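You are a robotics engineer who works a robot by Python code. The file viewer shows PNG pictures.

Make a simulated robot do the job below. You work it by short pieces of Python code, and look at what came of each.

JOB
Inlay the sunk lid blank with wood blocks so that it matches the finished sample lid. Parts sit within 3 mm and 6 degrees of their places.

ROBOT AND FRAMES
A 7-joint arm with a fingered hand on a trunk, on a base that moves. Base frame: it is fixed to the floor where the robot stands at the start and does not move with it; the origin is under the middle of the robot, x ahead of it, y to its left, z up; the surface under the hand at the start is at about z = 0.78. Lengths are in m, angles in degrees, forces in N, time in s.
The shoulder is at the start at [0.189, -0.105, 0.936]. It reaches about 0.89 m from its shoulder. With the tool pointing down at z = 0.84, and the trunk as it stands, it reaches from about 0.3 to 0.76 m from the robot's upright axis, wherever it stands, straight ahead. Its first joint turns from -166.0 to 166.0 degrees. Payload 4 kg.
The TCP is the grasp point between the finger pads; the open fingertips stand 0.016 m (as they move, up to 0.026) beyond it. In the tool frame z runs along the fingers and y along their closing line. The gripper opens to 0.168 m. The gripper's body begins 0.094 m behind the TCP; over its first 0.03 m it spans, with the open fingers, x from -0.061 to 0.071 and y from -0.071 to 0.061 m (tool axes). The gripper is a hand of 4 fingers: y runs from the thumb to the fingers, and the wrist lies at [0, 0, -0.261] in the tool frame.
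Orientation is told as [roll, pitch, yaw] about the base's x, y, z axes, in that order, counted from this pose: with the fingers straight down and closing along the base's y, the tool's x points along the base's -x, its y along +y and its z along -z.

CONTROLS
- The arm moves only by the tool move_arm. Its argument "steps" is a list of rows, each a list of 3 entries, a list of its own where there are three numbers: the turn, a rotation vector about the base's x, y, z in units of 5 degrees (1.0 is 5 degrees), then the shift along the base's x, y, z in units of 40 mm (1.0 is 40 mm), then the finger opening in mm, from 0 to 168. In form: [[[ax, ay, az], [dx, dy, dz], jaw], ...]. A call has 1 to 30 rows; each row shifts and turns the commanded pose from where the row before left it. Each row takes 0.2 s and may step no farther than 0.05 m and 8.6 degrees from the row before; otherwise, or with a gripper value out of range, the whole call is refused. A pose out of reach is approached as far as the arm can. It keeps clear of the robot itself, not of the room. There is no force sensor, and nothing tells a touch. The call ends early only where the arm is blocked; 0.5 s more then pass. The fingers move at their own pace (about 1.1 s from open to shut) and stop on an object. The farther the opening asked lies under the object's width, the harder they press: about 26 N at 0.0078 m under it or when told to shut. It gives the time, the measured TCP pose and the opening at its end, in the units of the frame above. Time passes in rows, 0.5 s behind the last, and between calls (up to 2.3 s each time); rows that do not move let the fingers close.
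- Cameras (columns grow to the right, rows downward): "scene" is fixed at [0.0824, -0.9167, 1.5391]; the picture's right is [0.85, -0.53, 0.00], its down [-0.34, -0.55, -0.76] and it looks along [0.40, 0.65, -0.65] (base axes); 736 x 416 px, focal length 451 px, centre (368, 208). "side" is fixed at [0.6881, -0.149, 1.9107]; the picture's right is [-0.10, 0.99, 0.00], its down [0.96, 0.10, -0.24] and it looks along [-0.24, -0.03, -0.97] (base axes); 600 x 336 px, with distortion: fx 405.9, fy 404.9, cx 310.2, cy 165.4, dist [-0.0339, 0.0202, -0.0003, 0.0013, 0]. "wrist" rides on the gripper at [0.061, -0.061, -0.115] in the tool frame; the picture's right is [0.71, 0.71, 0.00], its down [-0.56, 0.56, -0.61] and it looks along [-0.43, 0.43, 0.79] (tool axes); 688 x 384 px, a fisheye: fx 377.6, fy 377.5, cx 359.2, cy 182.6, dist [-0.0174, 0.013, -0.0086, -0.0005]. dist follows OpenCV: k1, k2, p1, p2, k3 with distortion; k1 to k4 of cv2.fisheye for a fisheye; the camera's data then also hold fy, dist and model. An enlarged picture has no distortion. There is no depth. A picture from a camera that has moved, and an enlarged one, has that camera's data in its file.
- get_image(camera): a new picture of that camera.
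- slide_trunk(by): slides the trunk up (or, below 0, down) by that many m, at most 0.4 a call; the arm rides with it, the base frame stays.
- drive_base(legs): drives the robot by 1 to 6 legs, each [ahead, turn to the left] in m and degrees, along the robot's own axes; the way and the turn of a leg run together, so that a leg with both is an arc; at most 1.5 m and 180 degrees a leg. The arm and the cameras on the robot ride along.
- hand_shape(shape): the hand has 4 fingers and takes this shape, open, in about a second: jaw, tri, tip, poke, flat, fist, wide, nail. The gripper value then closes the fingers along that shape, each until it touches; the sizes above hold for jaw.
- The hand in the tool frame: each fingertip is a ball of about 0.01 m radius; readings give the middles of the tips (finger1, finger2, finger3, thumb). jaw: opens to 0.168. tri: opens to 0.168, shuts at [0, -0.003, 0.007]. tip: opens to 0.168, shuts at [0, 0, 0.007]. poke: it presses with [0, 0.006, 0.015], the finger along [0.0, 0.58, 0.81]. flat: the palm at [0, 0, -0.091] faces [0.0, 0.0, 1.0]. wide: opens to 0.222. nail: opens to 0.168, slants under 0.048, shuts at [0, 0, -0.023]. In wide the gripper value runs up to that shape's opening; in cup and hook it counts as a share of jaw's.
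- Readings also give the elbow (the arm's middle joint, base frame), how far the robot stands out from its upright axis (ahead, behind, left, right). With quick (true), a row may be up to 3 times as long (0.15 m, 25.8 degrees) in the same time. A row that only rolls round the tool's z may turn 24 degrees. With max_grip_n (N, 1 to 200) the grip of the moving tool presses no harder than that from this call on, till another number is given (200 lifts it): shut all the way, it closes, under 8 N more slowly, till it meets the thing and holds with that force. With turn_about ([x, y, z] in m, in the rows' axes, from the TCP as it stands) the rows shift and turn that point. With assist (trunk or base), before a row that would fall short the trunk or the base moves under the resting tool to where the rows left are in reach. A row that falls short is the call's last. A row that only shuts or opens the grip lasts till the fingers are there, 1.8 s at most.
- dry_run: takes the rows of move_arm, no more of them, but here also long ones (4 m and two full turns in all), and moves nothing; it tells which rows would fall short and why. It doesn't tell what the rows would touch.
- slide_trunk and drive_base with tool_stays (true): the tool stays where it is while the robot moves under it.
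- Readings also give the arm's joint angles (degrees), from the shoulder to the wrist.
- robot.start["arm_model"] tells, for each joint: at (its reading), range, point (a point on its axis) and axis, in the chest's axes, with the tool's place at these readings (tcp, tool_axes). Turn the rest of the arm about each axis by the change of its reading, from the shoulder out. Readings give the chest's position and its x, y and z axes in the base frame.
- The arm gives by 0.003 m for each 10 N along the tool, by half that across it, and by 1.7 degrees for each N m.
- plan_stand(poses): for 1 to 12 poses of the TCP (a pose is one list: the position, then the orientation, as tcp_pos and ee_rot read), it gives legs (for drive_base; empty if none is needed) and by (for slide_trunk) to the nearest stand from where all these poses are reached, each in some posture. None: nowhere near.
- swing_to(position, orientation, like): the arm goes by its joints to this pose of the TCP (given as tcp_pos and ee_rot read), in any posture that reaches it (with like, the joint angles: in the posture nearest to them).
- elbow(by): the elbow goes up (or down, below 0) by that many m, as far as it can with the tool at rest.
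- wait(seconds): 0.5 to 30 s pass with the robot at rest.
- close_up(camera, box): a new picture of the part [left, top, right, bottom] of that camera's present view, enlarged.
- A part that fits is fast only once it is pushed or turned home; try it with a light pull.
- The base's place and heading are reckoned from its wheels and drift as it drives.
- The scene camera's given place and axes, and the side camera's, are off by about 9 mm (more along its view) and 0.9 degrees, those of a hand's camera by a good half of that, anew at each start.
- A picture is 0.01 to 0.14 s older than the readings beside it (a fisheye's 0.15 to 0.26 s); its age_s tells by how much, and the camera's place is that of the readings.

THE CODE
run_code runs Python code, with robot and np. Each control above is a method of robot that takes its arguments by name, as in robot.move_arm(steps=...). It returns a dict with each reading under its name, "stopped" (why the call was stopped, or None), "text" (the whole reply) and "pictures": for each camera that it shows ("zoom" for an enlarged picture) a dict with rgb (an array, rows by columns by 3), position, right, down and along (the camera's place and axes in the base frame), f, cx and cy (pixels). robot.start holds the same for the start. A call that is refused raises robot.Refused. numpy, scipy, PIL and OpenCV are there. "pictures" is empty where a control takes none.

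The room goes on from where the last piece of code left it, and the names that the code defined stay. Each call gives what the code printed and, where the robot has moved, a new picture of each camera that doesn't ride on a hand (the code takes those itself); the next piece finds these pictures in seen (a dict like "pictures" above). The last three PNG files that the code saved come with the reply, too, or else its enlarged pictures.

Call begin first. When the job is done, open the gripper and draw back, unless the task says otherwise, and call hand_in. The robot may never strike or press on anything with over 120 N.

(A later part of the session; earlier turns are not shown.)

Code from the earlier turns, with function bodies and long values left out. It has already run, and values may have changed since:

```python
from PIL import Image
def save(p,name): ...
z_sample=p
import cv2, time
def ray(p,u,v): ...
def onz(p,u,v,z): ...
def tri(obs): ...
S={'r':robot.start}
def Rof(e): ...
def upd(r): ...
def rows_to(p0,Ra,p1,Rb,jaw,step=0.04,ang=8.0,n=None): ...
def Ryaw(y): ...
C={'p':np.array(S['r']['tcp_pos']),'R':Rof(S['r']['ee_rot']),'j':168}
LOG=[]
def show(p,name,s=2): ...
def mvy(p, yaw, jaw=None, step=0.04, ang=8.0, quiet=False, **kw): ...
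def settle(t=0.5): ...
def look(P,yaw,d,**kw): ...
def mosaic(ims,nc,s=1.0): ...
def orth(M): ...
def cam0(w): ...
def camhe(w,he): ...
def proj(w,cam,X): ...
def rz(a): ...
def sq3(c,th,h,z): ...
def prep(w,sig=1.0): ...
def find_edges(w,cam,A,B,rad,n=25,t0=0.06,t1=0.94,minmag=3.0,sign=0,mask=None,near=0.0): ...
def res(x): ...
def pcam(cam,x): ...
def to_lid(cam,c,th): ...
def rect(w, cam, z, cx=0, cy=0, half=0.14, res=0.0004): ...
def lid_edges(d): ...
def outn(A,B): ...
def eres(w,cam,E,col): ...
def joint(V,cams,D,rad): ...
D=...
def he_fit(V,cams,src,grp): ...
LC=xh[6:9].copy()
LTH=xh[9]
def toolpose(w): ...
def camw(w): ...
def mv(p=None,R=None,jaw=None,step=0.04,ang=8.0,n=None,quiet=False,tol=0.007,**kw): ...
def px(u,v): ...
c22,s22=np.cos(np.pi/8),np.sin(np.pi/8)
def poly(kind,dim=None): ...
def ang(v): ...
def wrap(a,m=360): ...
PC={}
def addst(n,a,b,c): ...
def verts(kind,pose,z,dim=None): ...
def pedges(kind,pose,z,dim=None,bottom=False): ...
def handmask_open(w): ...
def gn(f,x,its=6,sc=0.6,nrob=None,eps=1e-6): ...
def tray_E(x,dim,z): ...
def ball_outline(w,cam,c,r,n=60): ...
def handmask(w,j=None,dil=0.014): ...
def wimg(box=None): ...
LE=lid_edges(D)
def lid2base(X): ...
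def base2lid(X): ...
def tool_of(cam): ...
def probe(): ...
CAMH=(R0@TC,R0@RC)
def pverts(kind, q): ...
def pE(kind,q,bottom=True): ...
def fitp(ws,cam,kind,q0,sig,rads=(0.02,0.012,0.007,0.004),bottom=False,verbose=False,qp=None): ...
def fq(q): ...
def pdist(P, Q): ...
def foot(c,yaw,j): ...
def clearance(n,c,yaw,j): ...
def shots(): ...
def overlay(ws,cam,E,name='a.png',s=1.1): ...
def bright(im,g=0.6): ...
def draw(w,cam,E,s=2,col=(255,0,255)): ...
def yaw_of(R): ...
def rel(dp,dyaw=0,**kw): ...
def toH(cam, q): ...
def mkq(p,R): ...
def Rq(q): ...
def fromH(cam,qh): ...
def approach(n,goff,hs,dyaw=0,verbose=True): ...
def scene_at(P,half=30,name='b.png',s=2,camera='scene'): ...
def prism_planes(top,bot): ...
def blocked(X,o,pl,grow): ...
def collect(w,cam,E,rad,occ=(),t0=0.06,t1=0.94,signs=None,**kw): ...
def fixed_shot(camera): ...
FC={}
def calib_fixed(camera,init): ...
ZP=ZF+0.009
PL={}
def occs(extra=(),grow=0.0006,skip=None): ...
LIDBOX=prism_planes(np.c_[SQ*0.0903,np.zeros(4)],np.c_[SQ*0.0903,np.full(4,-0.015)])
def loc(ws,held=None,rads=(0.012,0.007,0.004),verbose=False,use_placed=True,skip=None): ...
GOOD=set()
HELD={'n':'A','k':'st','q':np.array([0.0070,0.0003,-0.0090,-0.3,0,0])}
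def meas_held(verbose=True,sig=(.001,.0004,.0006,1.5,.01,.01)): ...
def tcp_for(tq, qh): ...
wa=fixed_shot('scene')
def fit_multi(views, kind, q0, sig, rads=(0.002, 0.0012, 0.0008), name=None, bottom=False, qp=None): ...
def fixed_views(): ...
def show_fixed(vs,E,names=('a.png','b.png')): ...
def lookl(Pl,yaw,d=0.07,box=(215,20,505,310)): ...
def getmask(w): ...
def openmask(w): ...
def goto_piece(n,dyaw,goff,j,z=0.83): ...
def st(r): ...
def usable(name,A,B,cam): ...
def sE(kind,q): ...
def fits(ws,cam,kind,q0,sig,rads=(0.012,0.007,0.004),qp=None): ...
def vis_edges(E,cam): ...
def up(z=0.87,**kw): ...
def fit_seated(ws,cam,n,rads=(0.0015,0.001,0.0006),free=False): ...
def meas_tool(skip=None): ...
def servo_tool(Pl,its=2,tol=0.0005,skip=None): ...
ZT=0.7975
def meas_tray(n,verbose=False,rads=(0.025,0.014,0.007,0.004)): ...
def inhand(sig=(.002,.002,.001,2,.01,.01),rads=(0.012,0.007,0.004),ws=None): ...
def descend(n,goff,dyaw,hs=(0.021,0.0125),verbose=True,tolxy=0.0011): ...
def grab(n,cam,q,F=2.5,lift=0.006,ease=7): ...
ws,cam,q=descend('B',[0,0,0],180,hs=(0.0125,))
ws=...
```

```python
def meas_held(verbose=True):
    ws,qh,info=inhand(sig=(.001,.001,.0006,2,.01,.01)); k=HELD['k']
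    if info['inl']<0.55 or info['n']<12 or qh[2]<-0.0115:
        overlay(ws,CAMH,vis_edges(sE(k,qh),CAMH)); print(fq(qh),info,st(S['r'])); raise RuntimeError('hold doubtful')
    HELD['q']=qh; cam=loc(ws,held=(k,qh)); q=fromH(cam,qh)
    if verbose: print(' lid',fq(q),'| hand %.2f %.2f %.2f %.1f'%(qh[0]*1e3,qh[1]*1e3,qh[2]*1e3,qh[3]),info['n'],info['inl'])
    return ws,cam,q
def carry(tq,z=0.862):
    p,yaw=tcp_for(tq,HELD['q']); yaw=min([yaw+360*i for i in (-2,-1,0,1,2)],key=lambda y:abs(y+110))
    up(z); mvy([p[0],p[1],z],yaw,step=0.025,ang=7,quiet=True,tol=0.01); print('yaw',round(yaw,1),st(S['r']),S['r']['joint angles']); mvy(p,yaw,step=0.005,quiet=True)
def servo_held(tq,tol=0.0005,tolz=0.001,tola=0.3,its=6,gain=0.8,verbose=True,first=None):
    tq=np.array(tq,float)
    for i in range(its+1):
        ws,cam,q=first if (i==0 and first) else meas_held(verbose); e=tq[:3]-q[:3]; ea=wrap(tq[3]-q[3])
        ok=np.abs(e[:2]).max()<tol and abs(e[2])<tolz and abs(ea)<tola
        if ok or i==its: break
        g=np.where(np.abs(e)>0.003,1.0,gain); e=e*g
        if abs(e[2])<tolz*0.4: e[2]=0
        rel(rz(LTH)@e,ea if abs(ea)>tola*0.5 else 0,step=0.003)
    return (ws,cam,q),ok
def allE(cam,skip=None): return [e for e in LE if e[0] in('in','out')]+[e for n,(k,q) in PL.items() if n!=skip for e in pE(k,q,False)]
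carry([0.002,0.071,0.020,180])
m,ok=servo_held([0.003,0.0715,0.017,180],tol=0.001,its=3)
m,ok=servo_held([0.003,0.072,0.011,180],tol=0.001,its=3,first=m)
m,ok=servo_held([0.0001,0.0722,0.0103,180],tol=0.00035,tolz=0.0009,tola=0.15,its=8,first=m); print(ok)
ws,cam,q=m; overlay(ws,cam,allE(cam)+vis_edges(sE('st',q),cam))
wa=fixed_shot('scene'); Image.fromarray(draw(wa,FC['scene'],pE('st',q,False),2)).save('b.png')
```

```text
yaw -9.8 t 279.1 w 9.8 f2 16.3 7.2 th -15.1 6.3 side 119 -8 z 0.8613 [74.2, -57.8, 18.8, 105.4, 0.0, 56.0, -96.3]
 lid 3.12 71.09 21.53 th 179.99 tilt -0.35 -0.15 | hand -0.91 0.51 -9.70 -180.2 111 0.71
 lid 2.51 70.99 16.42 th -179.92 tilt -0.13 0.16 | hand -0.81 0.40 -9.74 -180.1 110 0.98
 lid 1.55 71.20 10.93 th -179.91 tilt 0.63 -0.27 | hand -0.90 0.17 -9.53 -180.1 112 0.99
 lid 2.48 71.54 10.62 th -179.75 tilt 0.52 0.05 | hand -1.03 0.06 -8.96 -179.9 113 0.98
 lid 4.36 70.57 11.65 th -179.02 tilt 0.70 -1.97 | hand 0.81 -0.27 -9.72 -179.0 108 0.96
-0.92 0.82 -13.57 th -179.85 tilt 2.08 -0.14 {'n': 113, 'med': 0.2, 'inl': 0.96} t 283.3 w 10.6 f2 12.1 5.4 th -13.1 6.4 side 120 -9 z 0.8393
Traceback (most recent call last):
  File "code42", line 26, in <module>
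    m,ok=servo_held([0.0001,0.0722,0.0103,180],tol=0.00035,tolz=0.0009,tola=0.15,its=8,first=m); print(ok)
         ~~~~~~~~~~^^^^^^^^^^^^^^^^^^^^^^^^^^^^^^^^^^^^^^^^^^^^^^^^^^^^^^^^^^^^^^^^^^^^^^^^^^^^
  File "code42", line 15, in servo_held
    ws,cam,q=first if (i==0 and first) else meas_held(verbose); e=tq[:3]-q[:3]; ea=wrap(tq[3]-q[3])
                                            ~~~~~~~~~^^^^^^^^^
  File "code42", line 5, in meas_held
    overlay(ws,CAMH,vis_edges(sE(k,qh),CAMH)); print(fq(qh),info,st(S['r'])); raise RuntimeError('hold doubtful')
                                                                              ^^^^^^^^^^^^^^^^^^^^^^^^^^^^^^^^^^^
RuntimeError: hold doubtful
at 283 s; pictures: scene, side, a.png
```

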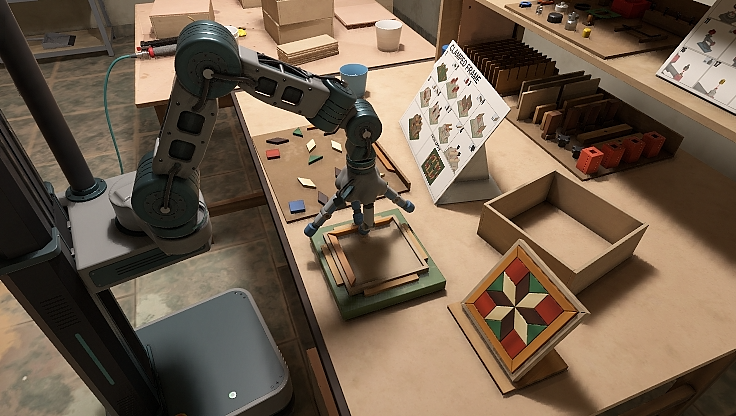

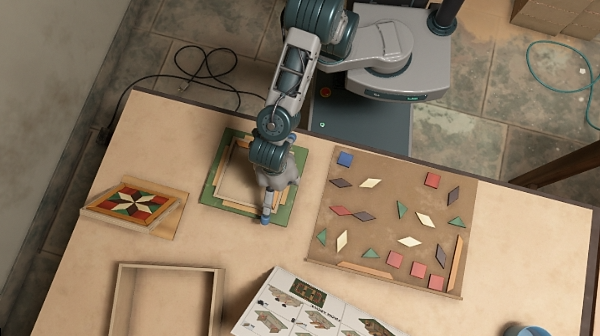

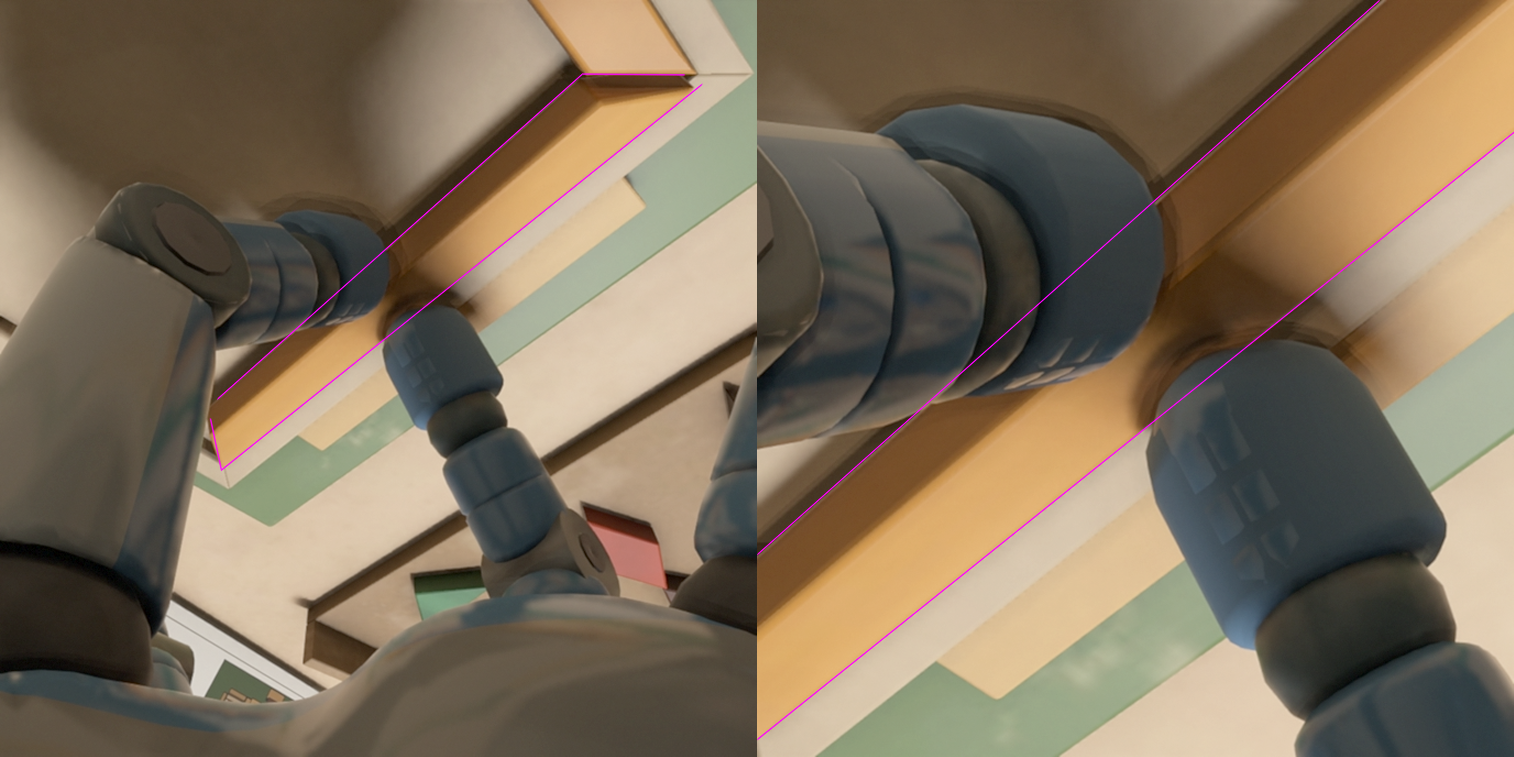

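```python
for l in LOG[-6:]: print((l[0]*1000).round(1),l[2]['tcp_pos'],l[2]['ee_rot'],l[2]['joint angles'],st(l[2]))
print(st(settle()))
mv(jaw=25,n=1,quiet=True); up(0.88)
w1=lookl([0.03,0.07,0.004],-55,0.08); w2=lookl([0.0,0.07,0.004],-190,0.09)
PL['B']=['st',np.array([0.002,0.0715,ZP,180,0,0])]
c1=loc([w1],verbose=True); c2=loc([w2],verbose=True)
for z0,ty in ((ZP,0),(ZP+0.0025,-0.03)):
    q,info=fit_multi([(w1,c1),(w2,c2)],'st',[0.002,0.0715,z0,180,0,ty],[.003,.003,.003,3,.05,.05],rads=(0.003,0.002,0.001,0.0008),name='B'); print(fq(q),info)
Image.fromarray(mosaic([draw(w1,c1,pE('st',q,False),1.15),draw(w2,c2,pE('st',q,False),1.15)],2)).save('a.png')
```

```text
[ 466.1 -265.2  851.2] [0.4667, -0.2661, 0.8492] [0.0, 0.3, -9.6] [74.1, -57.8, 20.1, 105.9, 0.1, 54.2, -96.9] t 280.0 w 9.8 f2 16.3 7.2 th -15.1 6.3 side 119 -8 z 0.8492
[ 466.1 -264.9  846.7] [0.4656, -0.2669, 0.8461] [0.0, 0.3, -9.6] [74.2, -57.8, 20.4, 106.2, 0.1, 53.5, -96.9] t 280.7 w 9.8 f2 16.3 7.2 th -15.1 6.3 side 119 -8 z 0.8461
[ 466.6 -264.2  841.2] [0.4645, -0.2657, 0.8406] [0.0, 0.2, -9.6] [74.1, -58.0, 20.9, 106.8, 0.1, 52.4, -96.6] t 281.6 w 10.4 f2 15.3 6.5 th -15.1 6.3 side 119 -8 z 0.8406
[ 467.9 -263.7  841.2] [0.4675, -0.2655, 0.8407] [0.0, 0.3, -9.6] [73.9, -57.7, 21.2, 106.3, 0.0, 52.7, -96.7] t 282.1 w 10.6 f2 15.5 7.0 th -15.1 5.8 side 120 -9 z 0.8407
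[ 466.1 -262.9  841.2] [0.4655, -0.2653, 0.842] [0.0, 0.1, -10.0] [74.0, -57.9, 20.9, 106.8, 0.0, 52.5, -96.1] t 282.6 w 10.1 f2 14.7 6.9 th -14.3 6.0 side 120 -9 z 0.8420
[ 462.1 -260.9  840.2] [0.4624, -0.2618, 0.8393] [0.0, 0.0, -11.0] [74.4, -58.4, 20.3, 108.1, 0.0, 51.7, -95.1] t 283.3 w 10.6 f2 12.1 5.4 th -13.1 6.4 side 120 -9 z 0.8393
t 283.8 w 9.9 f2 12.1 5.4 th -13.1 6.4 side 120 -9 z 0.8393
loc n 233 med 0.12 dx [0.32 0.53 1.03 0.75 0.67 0.52]
loc n 259 med 0.23 dx [-0.16 -0.72 -0.28 -0.14 -0.28 -0.28]
0.29 70.96 4.10 th 179.15 tilt -0.32 -0.11 {'n': 180, 'med': 0.3, 'inl': 0.97}
0.28 70.96 4.11 th 179.15 tilt -0.32 -0.12 {'n': 180, 'med': 0.3, 'inl': 0.97}
at 293 s; pictures: scene, side, a.png
```

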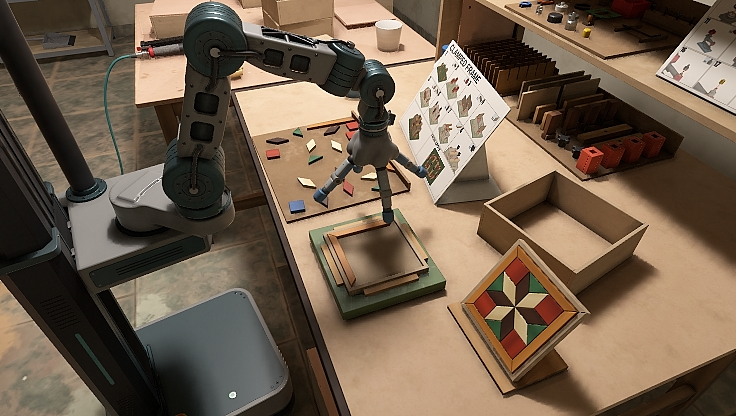

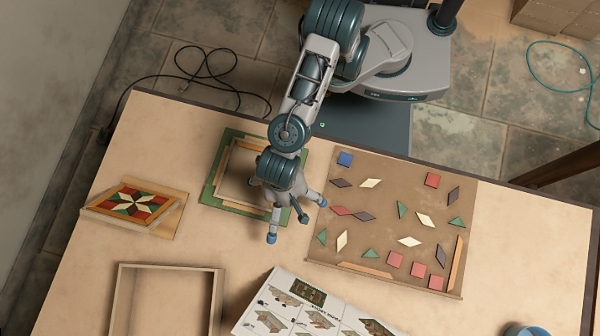

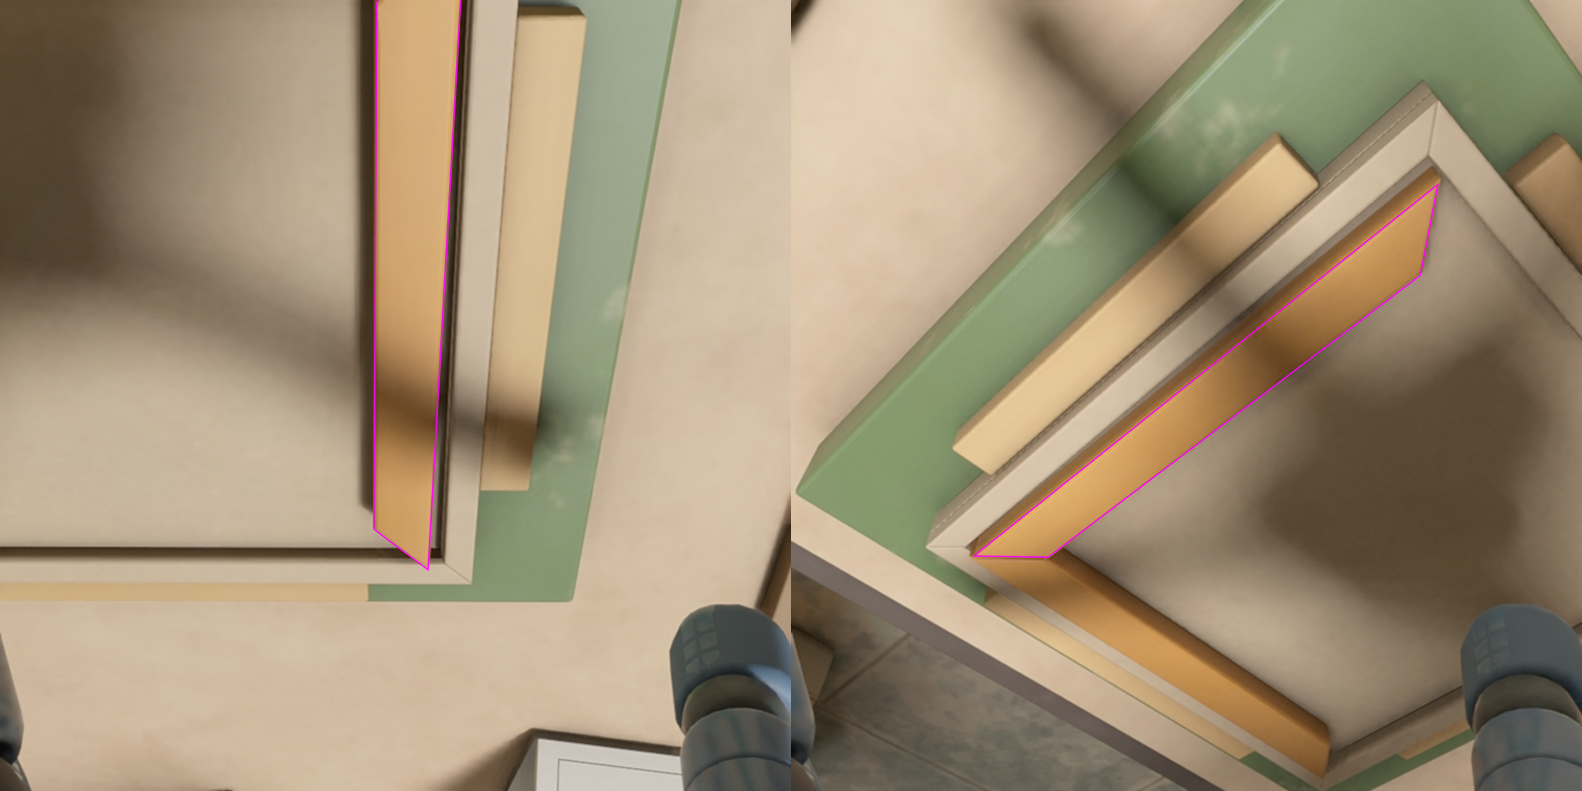

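```python
PL['B'][1]=np.array([q[0],q[1],ZP,q[3],0,0]); del PC['B']
CV=[(w1,c1),(w2,c2)]
for Pl,yaw in (([0.05,-0.05,0],-145),([0.05,-0.05,0],-100),([0.05,-0.05,0],-55),([0.05,-0.03,0],-10)):
    w=lookl(Pl,yaw,0.075); CV.append((w,loc([w],verbose=True)))
for w,cam in CV:
    out={}
    for nm in ('out','in','floor','cleat','board'):
        E=[e for e in LE if e[0]==nm]; oc=occs()+([(LIDBOX,0.0006)] if nm in('cleat','board') else [])
        for i,t,uv,nr,mg in collect(w,cam,E,3.0,occ=oc,mask=getmask(w)):
            A,B=E[i][1:]; n=outn(A,B); pts=[]
            for u in uv:
                d=cam[1]@np.array([(u[0]-w['cx'])/w['f'],(u[1]-w['cy'])/w['f'],1]); pts.append((cam[0]+d*(A[2]-cam[0][2])/d[2]-A)@n)
            v=cam[0]-(A+B)/2; out[nm+str(i)]=(round(np.median(pts)*1000,2),round(v@n/v[2],2),len(t))
    print({k:tuple(float(x) for x in v) for k,v in out.items()})
z=wimg([330,130,410,210])
Image.fromarray(mosaic([draw(w,c,[],1) for w,c in CV[2:]],2,0.8)).save('a.png')
```

```text
loc n 264 med 0.25 dx [-0.13  0.05  1.44  0.4  -0.86 -2.74]
loc n 280 med 0.25 dx [-0.95  0.1   0.75 -0.21  0.78 -0.35]
loc n 228 med 0.16 dx [-0.79  0.68  1.96 -0.71  0.34 -0.06]
loc n 213 med 0.25 dx [-0.85  0.63  0.49  1.01 -0.06 -1.21]
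{'out0': (-0.04, -0.12, 35.0), 'out3': (0.18, -1.05, 31.0), 'in3': (-0.39, -1.0, 31.0), 'floor3': (-0.05, -0.97, 31.0), 'cleat0': (0.01, -0.19, 40.0), 'board0': (0.01, -0.29, 32.0), 'board3': (0.15, -1.09, 27.0)}
{'out0': (-0.02, 0.41, 40.0), 'out1': (-0.06, -0.96, 39.0), 'out2': (1.14, -1.34, 8.0), 'in2': (-0.46, -1.3, 13.0), 'floor2': (-0.2, -1.26, 13.0), 'board1': (-0.08, -1.01, 37.0)}
{'out2': (0.58, -0.95, 32.0), 'out3': (-0.09, -0.24, 30.0), 'in2': (-0.65, -0.9, 34.0), 'floor2': (-0.11, -0.88, 26.0), 'cleat3': (0.04, -0.31, 35.0), 'board2': (-0.11, -1.06, 33.0), 'board3': (0.03, -0.35, 27.0)}
{'out2': (0.3, -0.73, 26.0), 'out3': (-0.0, -0.76, 26.0), 'in2': (-0.48, -0.68, 29.0), 'in3': (-0.12, -0.7, 29.0), 'floor2': (-0.08, -0.66, 25.0), 'floor3': (0.12, -0.68, 30.0), 'cleat2': (0.2, -0.79, 30.0), 'cleat3': (0.01, -0.81, 28.0), 'board2': (0.01, -0.85, 23.0), 'board3': (-0.1, -0.82, 24.0)}
{'out2': (-0.14, -0.22, 30.0), 'out3': (0.01, -0.95, 33.0), 'in3': (-0.33, -0.9, 34.0), 'floor3': (0.05, -0.88, 34.0), 'cleat2': (0.03, -0.29, 34.0), 'board2': (0.21, -0.38, 27.0), 'board3': (0.08, -1.01, 31.0)}
{'out0': (0.47, -1.19, 5.0), 'out3': (-0.14, -0.73, 40.0), 'in3': (-0.16, -0.68, 40.0), 'floor3': (0.15, -0.66, 40.0), 'cleat3': (0.01, -0.79, 40.0), 'board3': (0.06, -0.8, 38.0)}
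at 301 s; pictures: scene, side, a.png
```

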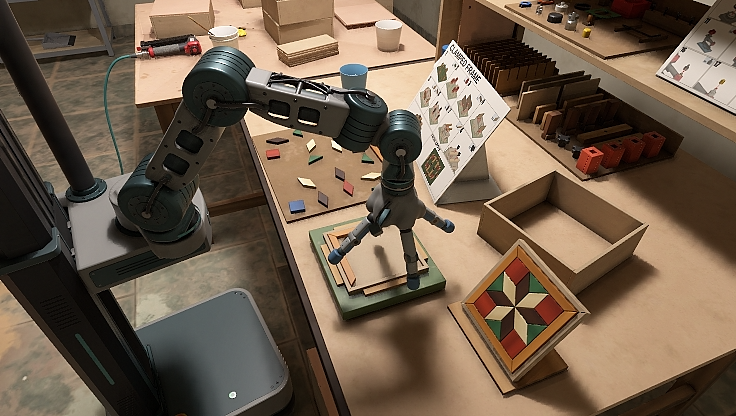

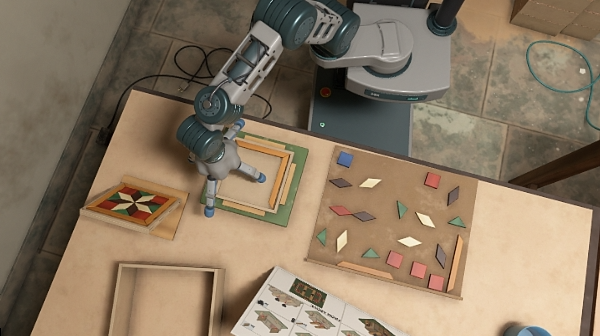

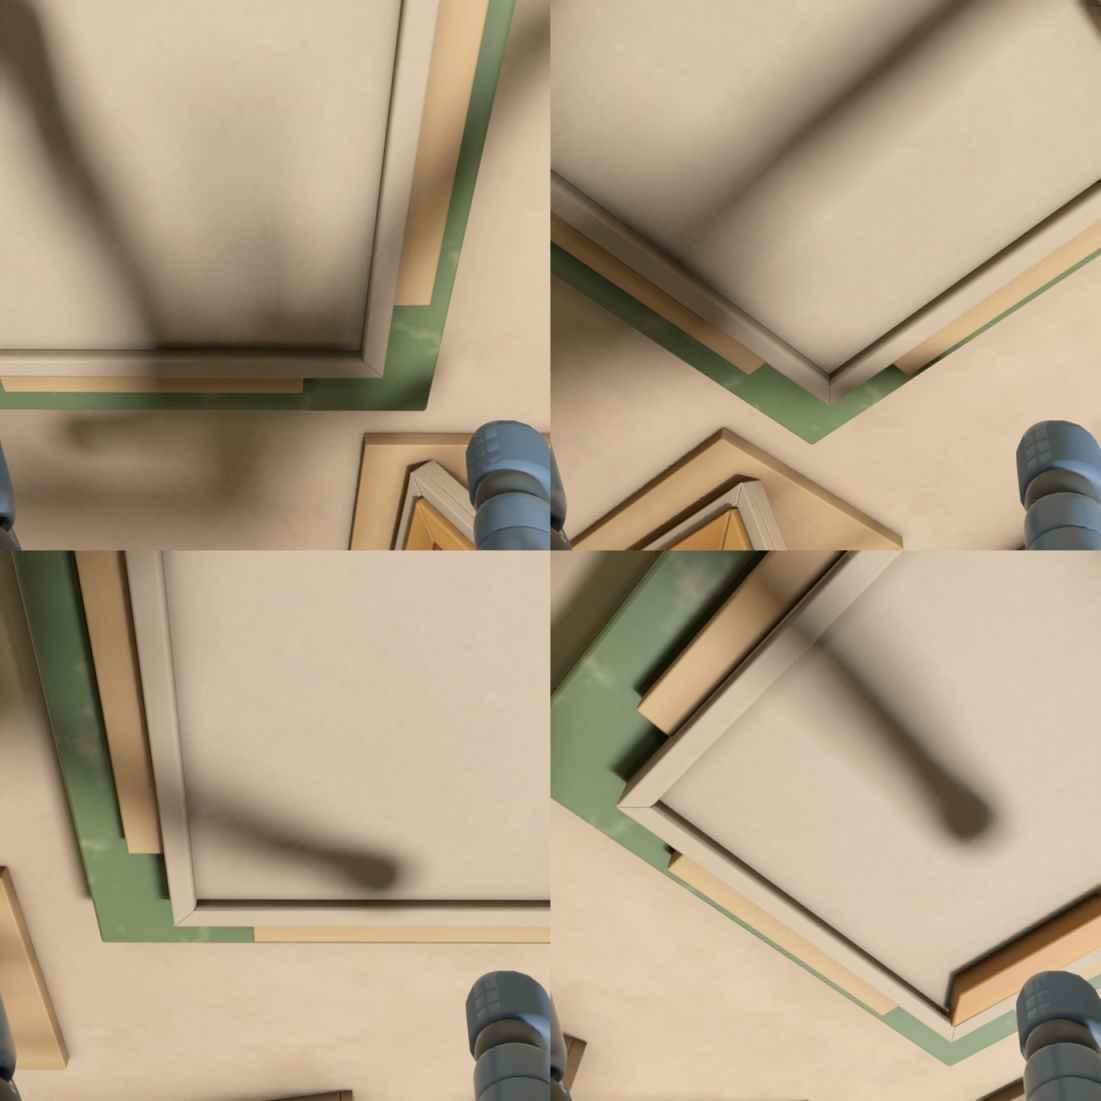

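```python
D[1]=0.08125; D[2]=0.0051; LE=lid_edges(D); ZF=-0.005; ZP=0.004
_usable=usable
def usable(name,A,B,cam):
    if name=='in': return False
    return _usable(name,A,B,cam)
def push_strip(n,yaw,goal=0.0731,j=70):
    q=PL[n][1]; th=round(q[3]/90)*90; out=-rz(th)[:,1]
    P=out*(q[:3]@out-0.0076-0.0078-0.007); P[2]=0.0153
    up(0.865); mvy(lid2base([P[0],P[1],0.045]),yaw,jaw=j,quiet=True,tol=0.01); mvy(lid2base(P+[0,0,0.010]),yaw,step=0.01,quiet=True)
    GOOD.discard(n)
    ws,cam,pt,Rt=servo_tool(P+[0,0,0.003],its=1,tol=0.001); ws,cam,pt,Rt=servo_tool(P,its=1,tol=0.0008)
    for i in range(14):
        q,info=fit_seated(ws,cam,n); along=rz(th)[:,0]; q[:3]+=along*((PL[n][1][:3]-q[:3])@along); PL[n][1]=q
        print('tool',(pt*1000).round(2),fq(q),info)
        if q[:3]@out>goal and abs(wrap(q[3]-th))<0.35: break
        rem=goal+0.0003-0.0154-pt@out
        if rem<-0.0015: print('overtravel, stop'); break
        d=np.clip(rem*0.6,0.0007,0.003)
        rel(rz(LTH)@(out*d+[0,0,0.7*(P[2]-pt[2])])); ws,cam,pt,Rt=meas_tool()
    overlay(ws,cam,pE('st',q,False)+vis_edges(LE,cam))
    rel(rz(LTH)@(-out*0.004+[0,0,0.002])); up(); GOOD.add(n)
push_strip('B',-99.76)
```

```text
tool [-0.09 48.45 15.9 ] 0.28 71.21 4.08 th 179.23 tilt -0.00 0.00 {'n': 76, 'med': 0.28, 'inl': 0.96}
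tool [ 0.18 53.39 13.31] 0.28 72.01 4.09 th 178.18 tilt 0.00 0.00 {'n': 13, 'med': 0.2, 'inl': 0.85}
tool [-0.8  53.33 15.54] 0.28 71.12 4.10 th 179.46 tilt 0.00 0.00 {'n': 68, 'med': 0.27, 'inl': 0.96}
tool [-0.44 58.16 15.51] 0.28 71.40 4.09 th 179.63 tilt -0.00 0.00 {'n': 15, 'med': 0.19, 'inl': 0.87}
tool [-0.28 57.57 14.87] 0.28 73.01 4.10 th 179.89 tilt -0.00 0.00 {'n': 56, 'med': 0.49, 'inl': 0.84}
tool [ 0.21 58.57 16.07] 0.28 74.38 4.12 th 179.95 tilt 0.00 -0.00 {'n': 64, 'med': 0.37, 'inl': 0.89}
at 311 s; pictures: scene, side, a.png
```

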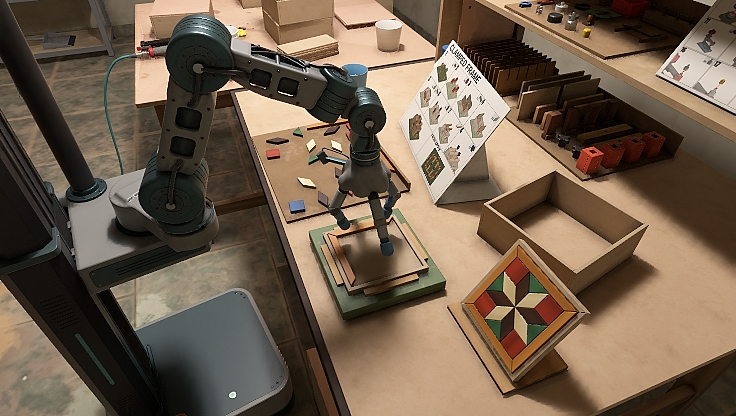

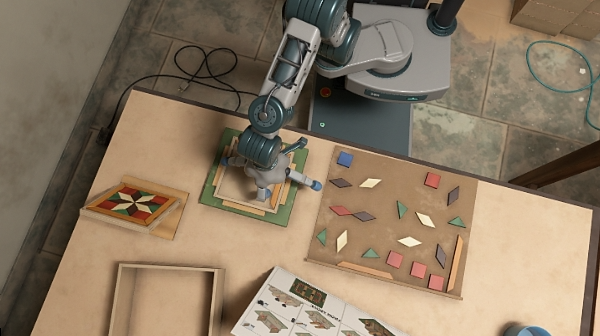

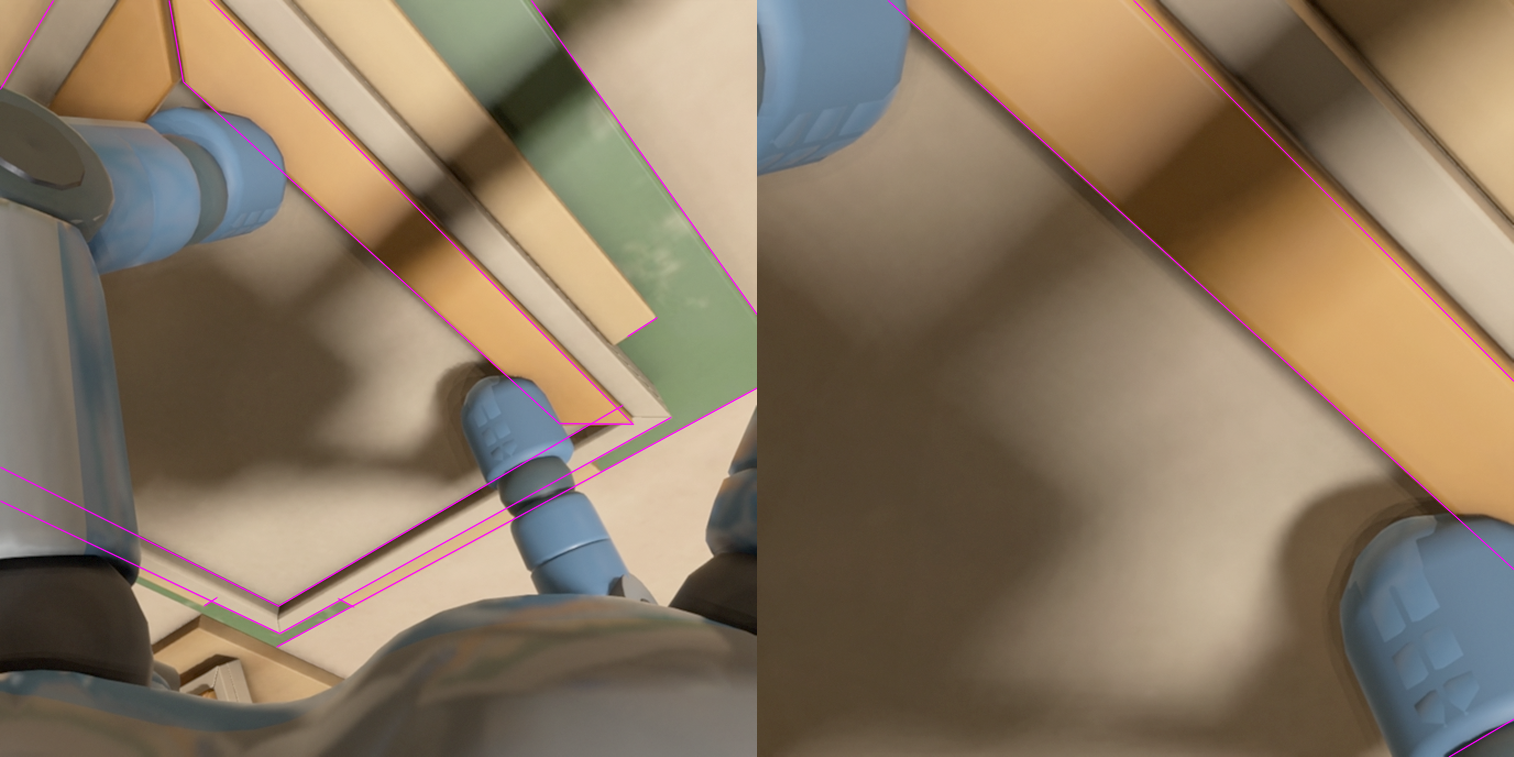

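```python
def usable(name,A,B,cam):
    n=outn(A,B); v=cam[0]-(A+B)/2; side=v@n/v[2]
    if name=='floor': return side<-0.15
    if name=='in': return side>0.03
    if name=='cleat': return -1.0<side<-0.03
    if name=='board': return -1.2<side<-0.03
    if name in('out','cend'): return side<-0.03
    if name=='top': return side<-0.01 or side>0.3
    if name=='sil': return side<-0.01
    if name=='bot': return side>0.6
    if name=='sbot': return side>0.05
    return True
RIMS=[prism_planes(*(lambda P:(np.c_[P,np.zeros(4)]@rz(90*j).T,np.c_[P,np.full(4,-0.006)]@rz(90*j).T))(np.array([[0.0903,0.0903],[-0.0903,0.0903],[-0.0903,0.0813],[0.0903,0.0813]]))) for j in range(4)]
def groups_for(ex=(),skip=(),only_good=True):
    E1=[e for e in LE if e[0] in('out','in','floor')]; E2=[e for e in LE if e[0] not in('out','in','floor')]
    oc=occs(ex,0.0003); G=[(None,E1,oc),(None,E2,oc+[(LIDBOX,0.0006)])]
    for n,(k,q) in PL.items():
        if n in skip or (only_good and n not in GOOD): continue
        G.append((n,sE(k,q),occs(ex,0.0001,n)+[(r,0.0002) for r in RIMS]))
    return G
def loc(ws,held=None,rads=(0.012,0.006,0.0035),verbose=False,skip=None,cam=None):
    cam=cam or to_lid(camw(ws[0]),LC,LTH); x=np.zeros(6)
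    for rr in rads:
        c=pcam(cam,x); ex=[(held[0],fromH(c,held[1]))] if held else []
        G=groups_for(ex,(skip,))
        cols=[(w,E,collect(w,c,E,max(2.0,rr*w['f']),occ=o,mask=getmask(w))) for w in ws for _,E,o in G]; cols=[c_ for c_ in cols if c_[2]]
        # flatten for speed
        FL=[]
        for w in ws:
            it=[(E[e[0]][1],E[e[0]][2],u) for w_,E,cl in cols if w_ is w for e in cl for u in e[2]]
            if it: FL.append((w,)+tuple(np.array(a) for a in zip(*it)))
        n=sum(len(a[1]) for a in FL)
        def f(x):
            cc=pcam(cam,x); return np.concatenate([lres(w,cc,A,B,U)*min(1,800/w['f']) for w,A,B,U in FL]+[x/np.array([.0007]*3+[.0013]*3)*0.7])
        x,r,H=gn(f,x,its=4,sc=rr*553/4,nrob=n)
    loc.info=dict(n=n,med=round(float(np.median(abs(r[:n]))),2),inl=round(float(np.mean(abs(r[:n])<0.8)),2),dx=(x*1000).round(2))
    if verbose: print('loc',loc.info)
    return pcam(cam,x)
def lres(w,cam,A,B,U):
    a=proj(w,cam,A);d=proj(w,cam,B)-a; d/=np.linalg.norm(d,axis=1)[:,None]; q=U-a
    return -q[:,0]*d[:,1]+q[:,1]*d[:,0]
def bundle(views,names=None,rads=(0.0012,0.0007,0.0005),free=(),verbose=True):
    # views: [w,cam,fixed]; refines PL poses (planar, or 6 dof for names in free) and the wrist camera poses
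    names=list(PL) if names is None else names; nv=len(views); cams0=[v[1] for v in views]
    q0={n:PL[n][1].copy() for n in names}; xc=np.zeros((nv,6))
    sigp={n:np.array([.003,.003,.002,3,.05,.05] if n in free else [.003,.003,1e-5,3,1e-5,1e-5]) for n in names}
    for n in names:
        if n not in free: q0[n][2]=ZP; q0[n][4:]=0; PL[n][1]=q0[n].copy()
    for rr in rads:
        G=groups_for(only_good=False); items=[]
        for k,(w,_,fx) in enumerate(views):
            c=pcam(cams0[k],xc[k]); mpp=np.linalg.norm(c[0])/w['f']; m=getmask(w)
            for n,E,o in G:
                if fx and n not in names: continue
                cl=collect(w,c,E,max(1.8,rr/mpp),occ=o,mask=m,minmag=2.0,t0=0.08,t1=0.92)
                if cl: items.append((k,n if n in names else None,E,np.concatenate([np.full(len(e[1]),e[0]) for e in cl]),np.concatenate([e[2] for e in cl]),min(mpp/0.00025,1)*(0.6 if fx else 1)))
        N=6*nv+6*len(names); sc=max(0.4,rr/0.00025/4)
        def rs(it,c,q):
            k,n,E,ei,U,wt=it
            if n: E=sE(PL[n][0],q)
            return lres(views[k][0],pcam(cams0[k],c),np.array([e[1] for e in E])[ei],np.array([e[2] for e in E])[ei],U)*wt
        for _ in range(4):
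            H=np.zeros((N,N)); g=np.zeros(N); stat={}
            for it in items:
                k,n=it[:2]; q=PL[n][1] if n else None; r=rs(it,xc[k],q); idx=[];J=[]
                if not views[k][2]:
                    for j in range(6): idx.append(6*k+j); J.append((rs(it,xc[k]+1e-6*np.eye(6)[j],q)-r)/1e-6)
                if n:
                    for j in (range(6) if n in free else (0,1,3)): idx.append(6*nv+6*names.index(n)+j); J.append((rs(it,xc[k],q+1e-6*np.eye(6)[j])-r)/1e-6)
                J=np.array(J).T; wt=1/(1+(r/sc)**2); H[np.ix_(idx,idx)]+=J.T@(J*wt[:,None]); g[idx]+=J.T@(wt*r); stat.setdefault(n,[]).append(r)
            sg=np.concatenate([np.tile([.001]*3+[.002]*3,nv)]+[sigp[n] for n in names]); dev=np.concatenate([xc.ravel()]+[PL[n][1]-q0[n] for n in names])
            dx=-np.linalg.solve(H+np.diag(1/sg**2),g+dev/sg**2); xc+=dx[:6*nv].reshape(nv,6)
            for i,n in enumerate(names): PL[n][1]=PL[n][1]+dx[6*nv+6*i:6*nv+6*i+6]
    for k,v in enumerate(views): v[1]=pcam(cams0[k],xc[k])
    if verbose:
        for n in names:
            r=np.abs(np.concatenate(stat.get(n,[np.array([9.])]))); print(n,fq(PL[n][1]),'n',len(r),'med %.2f inl %.2f'%(np.median(r),np.mean(r<0.8)),dev_str(n))
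SLOT={}
def dev_str(n):
    if n not in SLOT: return ''
    k,q=PL[n]; s=SLOT[n]; return '| off %.2f %.2f (%.2f) %.2f deg'%((q[0]-s[0])*1e3,(q[1]-s[1])*1e3,np.linalg.norm(q[:2]-s[:2])*1e3,wrap(q[3]-s[2],{'sq':90,'rh':180}.get(k,360)))
SLOT['A']=np.array([-0.07287,0,-90]); SLOT['B']=np.array([0,0.07287,180])
def survey(P=(0,0,0.004),yaws=(-10,-100,-190),d=0.085,box=(200,0,520,320)):
    vs=[]
    for y in (yaws if abs(yaws[0]-C['yaw'])<=abs(yaws[-1]-C['yaw']) else yaws[::-1]):
        w=lookl(P,y,d,box); vs.append([w,loc([w]),False])
    return vs
PL['B'][1][1]=0.0735; GOOD.discard('B')
vs=survey(P=(-0.01,0.02,0.004),yaws=(-10,-100,-190,-260),d=0.11)
bundle(vs)
Image.fromarray(mosaic([draw(w,c,vis_edges([e for g in groups_for(only_good=False) for e in g[1]],c),1.1) for w,c,_ in vs],2)).save('a.png')
```

```text
A -73.77 0.35 4.00 th -90.02 tilt 0.00 0.00 n 275 med 0.18 inl 0.93 | off -0.90 0.35 (0.97) -0.02 deg
B 0.31 74.05 4.00 th 180.07 tilt 0.00 0.00 n 289 med 0.15 inl 0.97 | off 0.31 1.18 (1.22) 0.07 deg
at 324 s; pictures: scene, side, a.png
```

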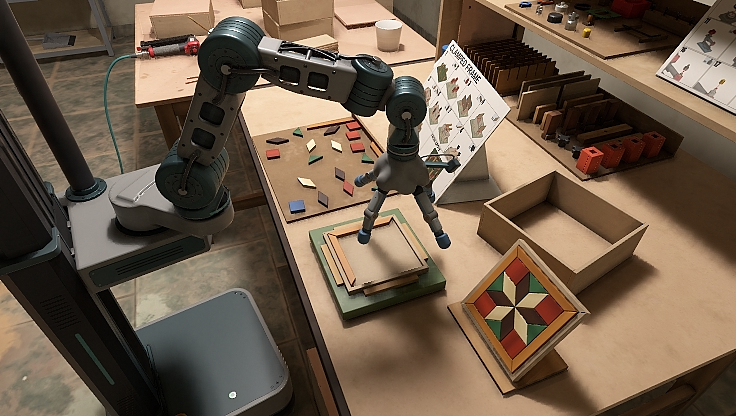

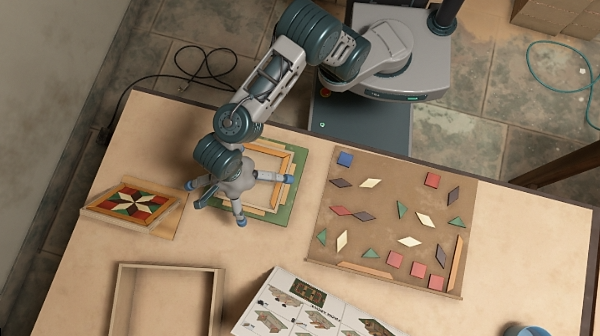

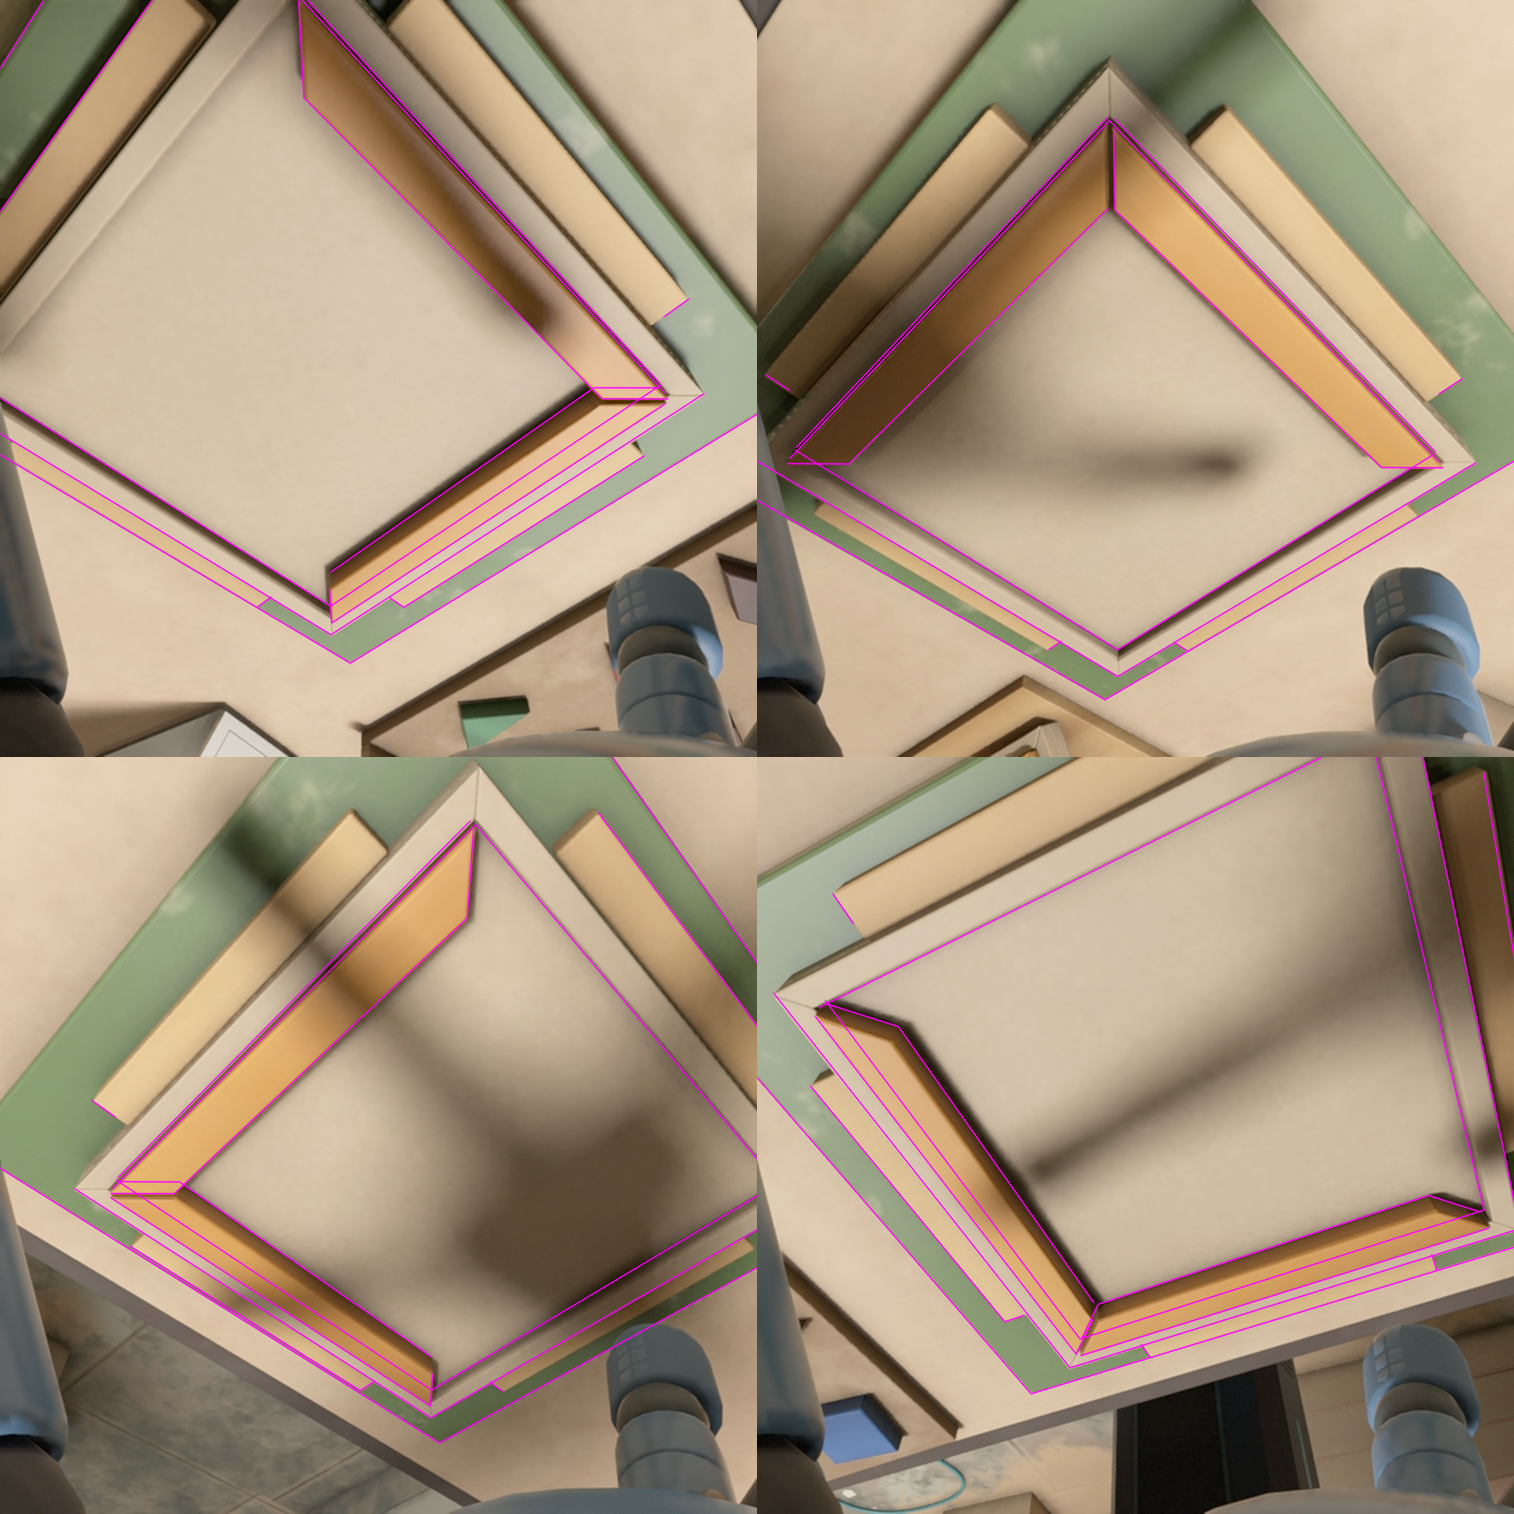

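```python
GOOD|={'A','B'}
AA=0.03825; HIN=AA*(1+np.sqrt(.5)); HS=HIN+0.008; print(HIN,HS,HIN+0.016)
SLOTS={}
for j in range(4):
    R=rz(90*j)[:2,:2]
    SLOTS['st%d'%j]=('st',np.r_[R@[HS,0],wrap(90+90*j)],'orange')
    SLOTS['sq%d'%j]=('sq',np.r_[R@[HIN-AA/2,HIN-AA/2],0],'red')
    SLOTS['tr%d'%j]=('tr',np.r_[R@[HIN-AA/np.sqrt(2)/3-0.0001,0],wrap(90+90*j)],'green')
    for a,c,nm in ((22.5,'dark','d'),(67.5,'cream','c')):
        SLOTS['%s%d'%(nm,j)]=('rh',np.r_[rz(a+90*j)[:2,0]*AA*c22,wrap(a+90*j,180)],c)
SLOT['A']=SLOTS['st2'][1]; SLOT['B']=SLOTS['st1'][1]
src=np.array([(499,72),(915,537),(456,963),(130,476)],np.float32)/2.5+[150,0]
def l2p(P,s=5000,c=480): P=np.atleast_2d(P); return np.c_[c+P[:,0]*s,c-P[:,1]*s]
dst=l2p(np.array([[-1,1],[1,1],[1,-1],[-1,-1]])*0.0806)
Hm=cv2.getPerspectiveTransform((src-0.3).astype(np.float32),dst.astype(np.float32)); SAMP=cv2.warpPerspective(z_sample['rgb'],Hm,(960,960),flags=cv2.INTER_CUBIC)
im=bright(SAMP,0.7)
for n,(k,p,c) in SLOTS.items():
    cv2.polylines(im,[np.round(l2p(verts(k,p,0)[:,:2])*16).astype(np.int32)],True,(0,255,255),1,cv2.LINE_AA,4); u=l2p(p[:2])[0]
    cv2.putText(im,n+' '+c,(int(u[0])-40,int(u[1])),cv2.FONT_HERSHEY_SIMPLEX,0.5,(0,0,255),2)
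Image.fromarray(im).save('a.png')
for off in np.arange(-0.05,0.051,0.01):
    p=PC['Ds'][1]; c=p[:2]+rz(p[2])[:2,0]*off; print('Ds',round(off,3),clearance('Ds',c,p[2],21))
```

```text
0.06529683438038544 0.07329683438038545 0.08129683438038544
Ds -0.05 [(np.float64(19.7), 'D4'), (np.float64(41.0), 'T4'), (np.float64(48.6), 'C2')]
Ds -0.04 [(np.float64(12.2), 'D4'), (np.float64(51.0), 'T4'), (np.float64(53.9), 'C2')]
Ds -0.03 [(np.float64(4.7), 'D4'), (np.float64(60.1), 'C2'), (np.float64(60.7), 'S4')]
Ds -0.02 [(np.float64(-1.4), 'D4'), (np.float64(50.7), 'S4'), (np.float64(58.0), 'S3')]
Ds -0.01 [(np.float64(-2.8), 'D4'), (np.float64(40.7), 'S4'), (np.float64(51.9), 'S3')]
Ds 0.0 [(np.float64(-3.4), 'D4'), (np.float64(30.7), 'S4'), (np.float64(47.0), 'S3')]
Ds 0.01 [(np.float64(-4.1), 'D4'), (np.float64(20.7), 'S4'), (np.float64(43.4), 'S3')]
Ds 0.02 [(np.float64(-2.9), 'D4'), (np.float64(10.7), 'S4'), (np.float64(41.4), 'S3')]
Ds 0.03 [(np.float64(0.2), 'D4'), (np.float64(0.7), 'S4'), (np.float64(41.1), 'S3')]
Ds 0.04 [(np.float64(-6.4), 'S4'), (np.float64(7.1), 'D4'), (np.float64(41.4), 'S3')]
Ds 0.05 [(np.float64(-9.9), 'S4'), (np.float64(16.6), 'D4'), (np.float64(41.7), 'S3')]
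at 324 s; pictures: a.png
```

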